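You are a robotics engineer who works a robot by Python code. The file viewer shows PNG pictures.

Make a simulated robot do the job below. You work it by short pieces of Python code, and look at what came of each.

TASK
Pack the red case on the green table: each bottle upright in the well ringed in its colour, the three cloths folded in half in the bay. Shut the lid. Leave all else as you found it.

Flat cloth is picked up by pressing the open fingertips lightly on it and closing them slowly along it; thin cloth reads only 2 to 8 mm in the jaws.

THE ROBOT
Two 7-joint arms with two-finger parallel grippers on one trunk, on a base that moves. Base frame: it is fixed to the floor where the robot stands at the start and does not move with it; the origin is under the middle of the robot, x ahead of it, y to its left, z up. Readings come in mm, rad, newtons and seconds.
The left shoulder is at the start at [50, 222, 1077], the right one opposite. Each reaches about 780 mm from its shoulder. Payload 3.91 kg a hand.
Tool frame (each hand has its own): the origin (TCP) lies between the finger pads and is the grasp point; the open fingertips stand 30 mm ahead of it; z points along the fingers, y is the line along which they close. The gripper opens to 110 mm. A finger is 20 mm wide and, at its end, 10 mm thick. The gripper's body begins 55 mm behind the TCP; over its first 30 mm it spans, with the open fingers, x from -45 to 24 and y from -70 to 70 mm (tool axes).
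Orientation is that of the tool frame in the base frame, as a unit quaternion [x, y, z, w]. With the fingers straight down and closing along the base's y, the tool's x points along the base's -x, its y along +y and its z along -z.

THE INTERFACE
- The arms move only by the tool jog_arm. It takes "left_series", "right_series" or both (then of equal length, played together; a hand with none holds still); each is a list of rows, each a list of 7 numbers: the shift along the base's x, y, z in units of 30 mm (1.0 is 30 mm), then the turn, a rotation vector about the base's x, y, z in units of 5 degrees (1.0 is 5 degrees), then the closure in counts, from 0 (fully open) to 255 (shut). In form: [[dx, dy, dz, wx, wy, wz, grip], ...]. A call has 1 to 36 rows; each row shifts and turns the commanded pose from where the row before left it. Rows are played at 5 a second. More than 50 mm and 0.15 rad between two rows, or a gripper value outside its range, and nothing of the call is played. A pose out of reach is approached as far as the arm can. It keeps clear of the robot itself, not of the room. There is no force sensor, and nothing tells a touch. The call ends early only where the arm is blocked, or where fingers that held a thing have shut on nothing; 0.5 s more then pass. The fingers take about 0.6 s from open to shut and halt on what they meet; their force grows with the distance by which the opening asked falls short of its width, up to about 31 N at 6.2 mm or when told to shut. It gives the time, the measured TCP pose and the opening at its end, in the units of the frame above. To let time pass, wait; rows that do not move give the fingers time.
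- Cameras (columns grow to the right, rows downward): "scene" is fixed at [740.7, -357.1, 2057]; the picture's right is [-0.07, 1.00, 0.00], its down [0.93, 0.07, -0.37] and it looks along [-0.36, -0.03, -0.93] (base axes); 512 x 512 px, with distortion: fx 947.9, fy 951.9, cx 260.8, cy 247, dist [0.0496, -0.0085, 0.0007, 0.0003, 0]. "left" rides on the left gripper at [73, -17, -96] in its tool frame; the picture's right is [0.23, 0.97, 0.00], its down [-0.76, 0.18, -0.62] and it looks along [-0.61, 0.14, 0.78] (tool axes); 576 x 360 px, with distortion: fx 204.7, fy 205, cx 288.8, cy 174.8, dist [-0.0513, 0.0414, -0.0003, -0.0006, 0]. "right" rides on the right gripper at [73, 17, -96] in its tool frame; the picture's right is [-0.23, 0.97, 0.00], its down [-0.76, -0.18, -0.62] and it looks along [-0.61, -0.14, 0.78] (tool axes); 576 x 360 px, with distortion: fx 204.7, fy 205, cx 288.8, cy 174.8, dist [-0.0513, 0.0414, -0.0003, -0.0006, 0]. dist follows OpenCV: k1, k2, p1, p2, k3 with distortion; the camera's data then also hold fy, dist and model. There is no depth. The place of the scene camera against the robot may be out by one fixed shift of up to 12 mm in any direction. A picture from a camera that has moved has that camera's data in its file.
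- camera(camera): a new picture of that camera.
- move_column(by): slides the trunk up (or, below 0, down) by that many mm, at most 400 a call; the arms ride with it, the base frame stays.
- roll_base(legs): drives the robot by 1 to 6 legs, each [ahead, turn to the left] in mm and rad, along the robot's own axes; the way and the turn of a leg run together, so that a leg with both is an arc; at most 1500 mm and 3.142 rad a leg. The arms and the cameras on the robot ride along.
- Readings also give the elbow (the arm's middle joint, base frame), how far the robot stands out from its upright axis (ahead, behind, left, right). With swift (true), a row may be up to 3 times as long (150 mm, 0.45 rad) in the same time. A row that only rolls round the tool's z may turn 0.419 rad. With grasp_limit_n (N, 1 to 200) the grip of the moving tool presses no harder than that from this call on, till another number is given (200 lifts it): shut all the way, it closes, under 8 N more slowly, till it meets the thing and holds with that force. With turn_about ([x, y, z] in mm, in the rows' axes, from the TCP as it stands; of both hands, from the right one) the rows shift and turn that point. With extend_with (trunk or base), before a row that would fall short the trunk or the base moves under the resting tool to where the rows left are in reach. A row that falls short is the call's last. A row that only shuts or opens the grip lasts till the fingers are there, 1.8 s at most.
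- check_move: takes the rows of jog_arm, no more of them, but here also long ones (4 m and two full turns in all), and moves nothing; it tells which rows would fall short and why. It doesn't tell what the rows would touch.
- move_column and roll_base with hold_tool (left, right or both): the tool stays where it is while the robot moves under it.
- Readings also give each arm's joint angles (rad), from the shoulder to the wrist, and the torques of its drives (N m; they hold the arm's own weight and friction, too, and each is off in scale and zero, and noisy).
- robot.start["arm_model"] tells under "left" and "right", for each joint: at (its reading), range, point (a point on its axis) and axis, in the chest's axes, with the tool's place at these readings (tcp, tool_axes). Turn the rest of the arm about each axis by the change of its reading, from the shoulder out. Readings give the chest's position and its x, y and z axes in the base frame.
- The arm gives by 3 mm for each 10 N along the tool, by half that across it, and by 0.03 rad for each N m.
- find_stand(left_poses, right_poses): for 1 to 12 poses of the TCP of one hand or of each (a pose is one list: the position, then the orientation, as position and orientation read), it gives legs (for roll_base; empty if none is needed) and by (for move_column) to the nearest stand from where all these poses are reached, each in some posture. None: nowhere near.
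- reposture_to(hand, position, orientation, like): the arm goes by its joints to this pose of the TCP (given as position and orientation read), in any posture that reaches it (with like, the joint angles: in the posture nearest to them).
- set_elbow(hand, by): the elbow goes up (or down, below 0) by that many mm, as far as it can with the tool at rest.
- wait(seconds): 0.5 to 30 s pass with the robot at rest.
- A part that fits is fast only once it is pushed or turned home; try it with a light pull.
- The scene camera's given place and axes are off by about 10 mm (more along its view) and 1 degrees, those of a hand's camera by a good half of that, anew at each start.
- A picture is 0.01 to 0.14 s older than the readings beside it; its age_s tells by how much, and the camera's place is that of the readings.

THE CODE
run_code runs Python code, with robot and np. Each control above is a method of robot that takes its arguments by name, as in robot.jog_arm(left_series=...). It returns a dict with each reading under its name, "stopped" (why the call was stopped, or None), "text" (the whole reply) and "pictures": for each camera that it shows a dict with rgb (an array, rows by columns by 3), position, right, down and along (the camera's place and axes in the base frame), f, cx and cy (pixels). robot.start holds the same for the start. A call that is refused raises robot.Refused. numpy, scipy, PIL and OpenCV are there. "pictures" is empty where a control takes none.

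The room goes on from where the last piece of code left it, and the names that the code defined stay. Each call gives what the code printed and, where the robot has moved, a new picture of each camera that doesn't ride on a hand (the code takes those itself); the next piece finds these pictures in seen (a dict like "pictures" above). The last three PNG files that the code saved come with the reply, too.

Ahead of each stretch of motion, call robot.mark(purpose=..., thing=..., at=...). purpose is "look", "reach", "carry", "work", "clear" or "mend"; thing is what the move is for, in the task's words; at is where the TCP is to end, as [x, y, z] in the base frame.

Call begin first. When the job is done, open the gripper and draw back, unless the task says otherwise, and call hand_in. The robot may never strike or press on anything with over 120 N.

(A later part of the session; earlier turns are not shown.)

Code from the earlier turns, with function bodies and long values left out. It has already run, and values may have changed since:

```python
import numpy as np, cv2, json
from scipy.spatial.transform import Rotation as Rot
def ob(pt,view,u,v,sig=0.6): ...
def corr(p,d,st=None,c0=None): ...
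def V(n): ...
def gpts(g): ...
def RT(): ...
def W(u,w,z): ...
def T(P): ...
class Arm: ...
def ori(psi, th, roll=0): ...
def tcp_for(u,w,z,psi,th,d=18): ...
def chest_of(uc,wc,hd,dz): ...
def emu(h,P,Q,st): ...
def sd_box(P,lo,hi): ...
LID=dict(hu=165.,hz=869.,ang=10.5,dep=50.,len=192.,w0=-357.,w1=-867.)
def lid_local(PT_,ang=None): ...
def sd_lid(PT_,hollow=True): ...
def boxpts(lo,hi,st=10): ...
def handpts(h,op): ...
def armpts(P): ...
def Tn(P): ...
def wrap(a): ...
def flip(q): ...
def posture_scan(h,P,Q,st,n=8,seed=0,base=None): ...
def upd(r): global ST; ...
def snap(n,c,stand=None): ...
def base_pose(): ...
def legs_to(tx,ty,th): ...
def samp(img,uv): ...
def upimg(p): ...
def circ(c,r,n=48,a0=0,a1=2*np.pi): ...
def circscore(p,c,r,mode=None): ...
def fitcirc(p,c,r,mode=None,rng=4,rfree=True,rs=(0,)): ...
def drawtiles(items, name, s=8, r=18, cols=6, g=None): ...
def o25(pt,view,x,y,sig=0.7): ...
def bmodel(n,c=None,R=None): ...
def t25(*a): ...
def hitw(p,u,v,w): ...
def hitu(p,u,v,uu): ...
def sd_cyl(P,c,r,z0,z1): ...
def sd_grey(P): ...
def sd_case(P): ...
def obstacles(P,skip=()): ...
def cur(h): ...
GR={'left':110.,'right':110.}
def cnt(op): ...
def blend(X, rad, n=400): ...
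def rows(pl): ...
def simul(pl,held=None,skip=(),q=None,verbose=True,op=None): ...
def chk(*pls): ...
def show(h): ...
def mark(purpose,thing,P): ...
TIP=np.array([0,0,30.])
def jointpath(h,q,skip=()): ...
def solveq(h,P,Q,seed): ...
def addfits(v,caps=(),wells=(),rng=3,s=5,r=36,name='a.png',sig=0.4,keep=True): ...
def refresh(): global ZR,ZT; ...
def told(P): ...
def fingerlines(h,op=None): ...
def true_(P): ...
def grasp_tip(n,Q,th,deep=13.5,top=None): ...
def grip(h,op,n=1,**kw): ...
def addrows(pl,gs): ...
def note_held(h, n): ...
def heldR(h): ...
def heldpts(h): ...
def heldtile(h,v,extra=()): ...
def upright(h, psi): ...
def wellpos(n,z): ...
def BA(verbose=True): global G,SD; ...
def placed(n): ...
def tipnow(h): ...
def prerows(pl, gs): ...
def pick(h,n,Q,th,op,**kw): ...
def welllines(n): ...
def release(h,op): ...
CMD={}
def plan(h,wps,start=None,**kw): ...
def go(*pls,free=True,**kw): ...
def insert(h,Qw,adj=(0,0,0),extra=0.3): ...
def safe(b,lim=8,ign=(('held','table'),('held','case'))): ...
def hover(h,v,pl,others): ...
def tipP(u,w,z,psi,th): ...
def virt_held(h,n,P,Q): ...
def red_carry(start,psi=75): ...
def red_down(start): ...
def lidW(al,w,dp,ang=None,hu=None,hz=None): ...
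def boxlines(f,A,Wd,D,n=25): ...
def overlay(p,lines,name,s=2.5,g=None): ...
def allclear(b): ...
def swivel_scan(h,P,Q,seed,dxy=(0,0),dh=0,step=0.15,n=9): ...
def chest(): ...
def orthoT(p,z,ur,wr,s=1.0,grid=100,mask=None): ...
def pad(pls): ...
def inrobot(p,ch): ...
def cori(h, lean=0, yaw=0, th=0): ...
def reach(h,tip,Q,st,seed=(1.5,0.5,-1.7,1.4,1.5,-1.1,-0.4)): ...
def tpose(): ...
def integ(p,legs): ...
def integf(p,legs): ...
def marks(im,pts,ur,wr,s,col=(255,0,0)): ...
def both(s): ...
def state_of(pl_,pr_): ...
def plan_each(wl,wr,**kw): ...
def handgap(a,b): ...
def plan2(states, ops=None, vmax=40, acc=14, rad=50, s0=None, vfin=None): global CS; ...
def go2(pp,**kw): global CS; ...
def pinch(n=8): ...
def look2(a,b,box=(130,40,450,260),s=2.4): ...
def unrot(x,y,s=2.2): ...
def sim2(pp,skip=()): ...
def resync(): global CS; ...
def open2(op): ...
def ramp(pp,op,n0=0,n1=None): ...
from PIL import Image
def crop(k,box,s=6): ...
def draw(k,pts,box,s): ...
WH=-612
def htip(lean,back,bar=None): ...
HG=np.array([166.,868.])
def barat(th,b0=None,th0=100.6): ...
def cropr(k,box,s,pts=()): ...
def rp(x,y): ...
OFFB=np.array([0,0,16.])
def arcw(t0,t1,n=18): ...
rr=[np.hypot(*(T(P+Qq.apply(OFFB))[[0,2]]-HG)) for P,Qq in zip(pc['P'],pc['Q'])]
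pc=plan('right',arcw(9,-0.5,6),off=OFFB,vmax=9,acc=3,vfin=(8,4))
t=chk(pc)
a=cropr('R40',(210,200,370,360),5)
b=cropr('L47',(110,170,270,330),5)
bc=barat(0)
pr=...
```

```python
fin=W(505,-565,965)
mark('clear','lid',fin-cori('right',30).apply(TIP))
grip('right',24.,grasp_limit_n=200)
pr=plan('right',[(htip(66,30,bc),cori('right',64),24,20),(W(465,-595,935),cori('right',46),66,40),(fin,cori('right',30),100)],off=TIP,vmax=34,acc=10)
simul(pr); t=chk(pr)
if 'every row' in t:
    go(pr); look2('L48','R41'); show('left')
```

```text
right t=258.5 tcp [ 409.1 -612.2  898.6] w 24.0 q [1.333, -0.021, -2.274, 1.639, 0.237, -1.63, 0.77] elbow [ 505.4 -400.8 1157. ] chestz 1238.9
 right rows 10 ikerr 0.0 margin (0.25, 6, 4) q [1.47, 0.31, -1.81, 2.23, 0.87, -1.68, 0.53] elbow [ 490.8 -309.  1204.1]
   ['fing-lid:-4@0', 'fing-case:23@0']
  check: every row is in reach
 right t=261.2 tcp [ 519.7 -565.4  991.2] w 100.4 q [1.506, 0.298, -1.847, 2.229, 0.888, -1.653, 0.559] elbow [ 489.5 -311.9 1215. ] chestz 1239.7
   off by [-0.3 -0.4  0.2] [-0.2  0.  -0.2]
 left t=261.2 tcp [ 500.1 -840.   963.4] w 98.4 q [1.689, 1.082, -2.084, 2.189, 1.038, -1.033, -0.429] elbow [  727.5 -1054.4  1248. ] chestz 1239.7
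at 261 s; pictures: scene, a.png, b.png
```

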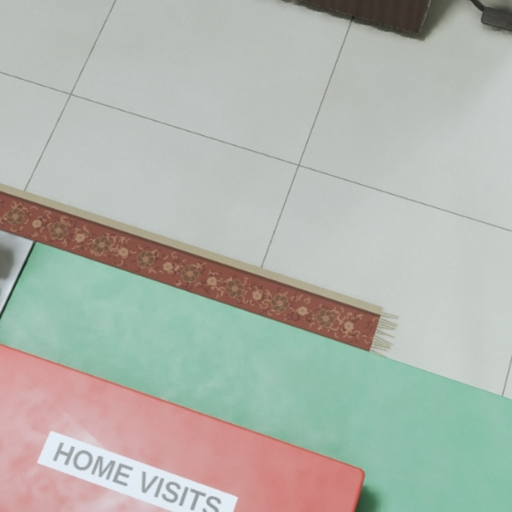

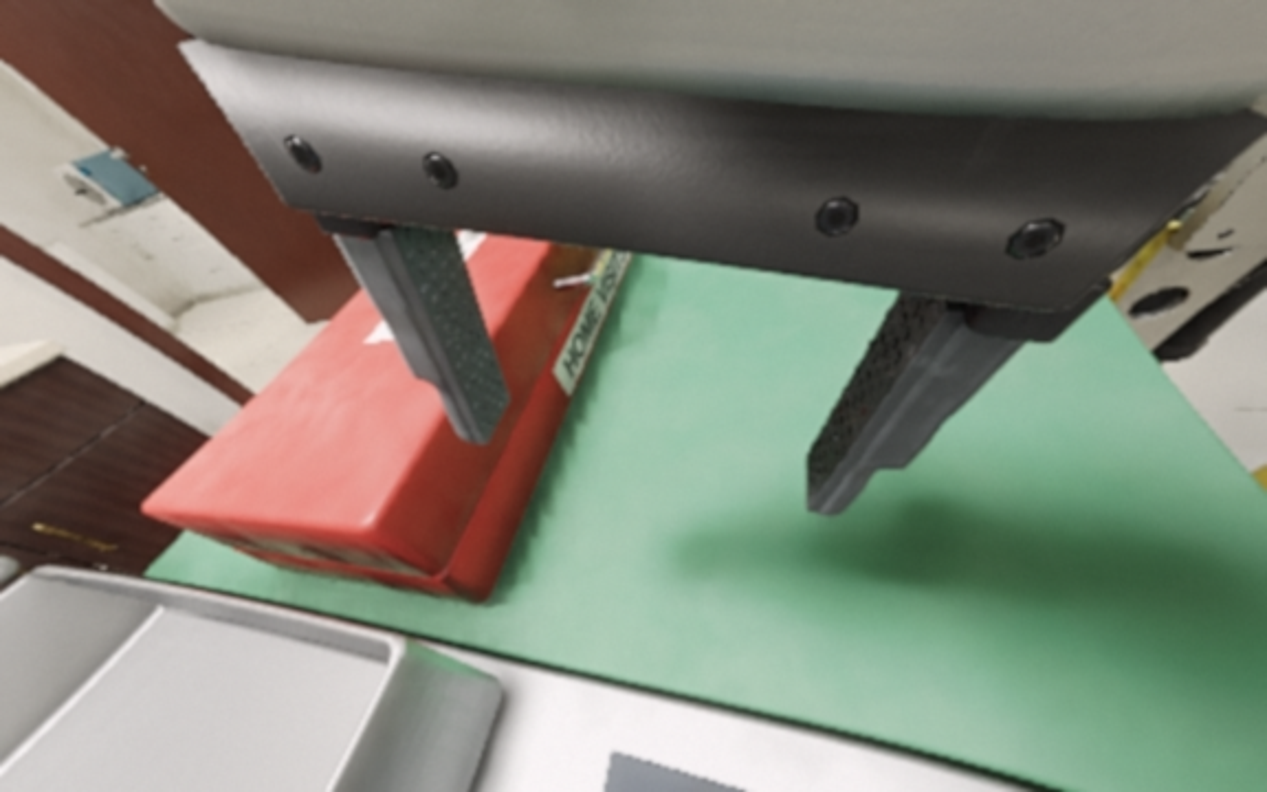

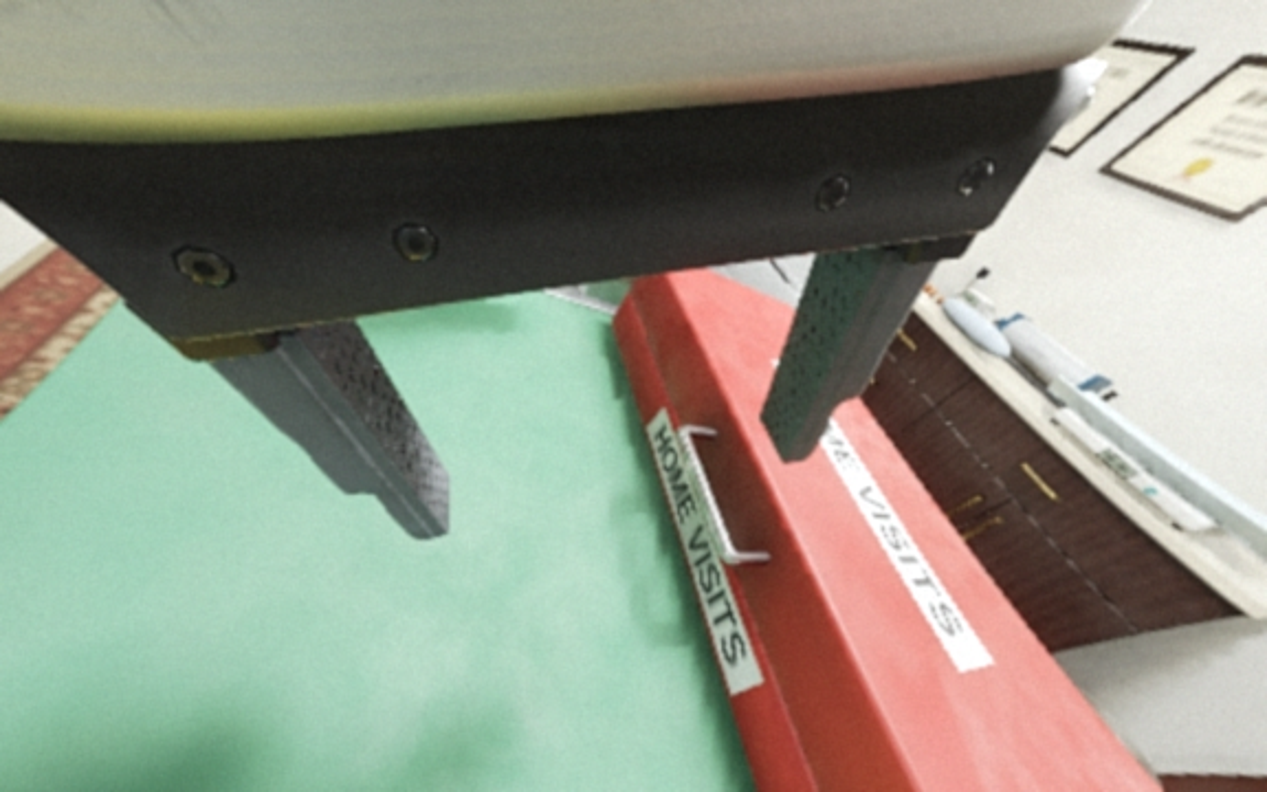

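Request:
hand_in()

```text
Handed in.
```

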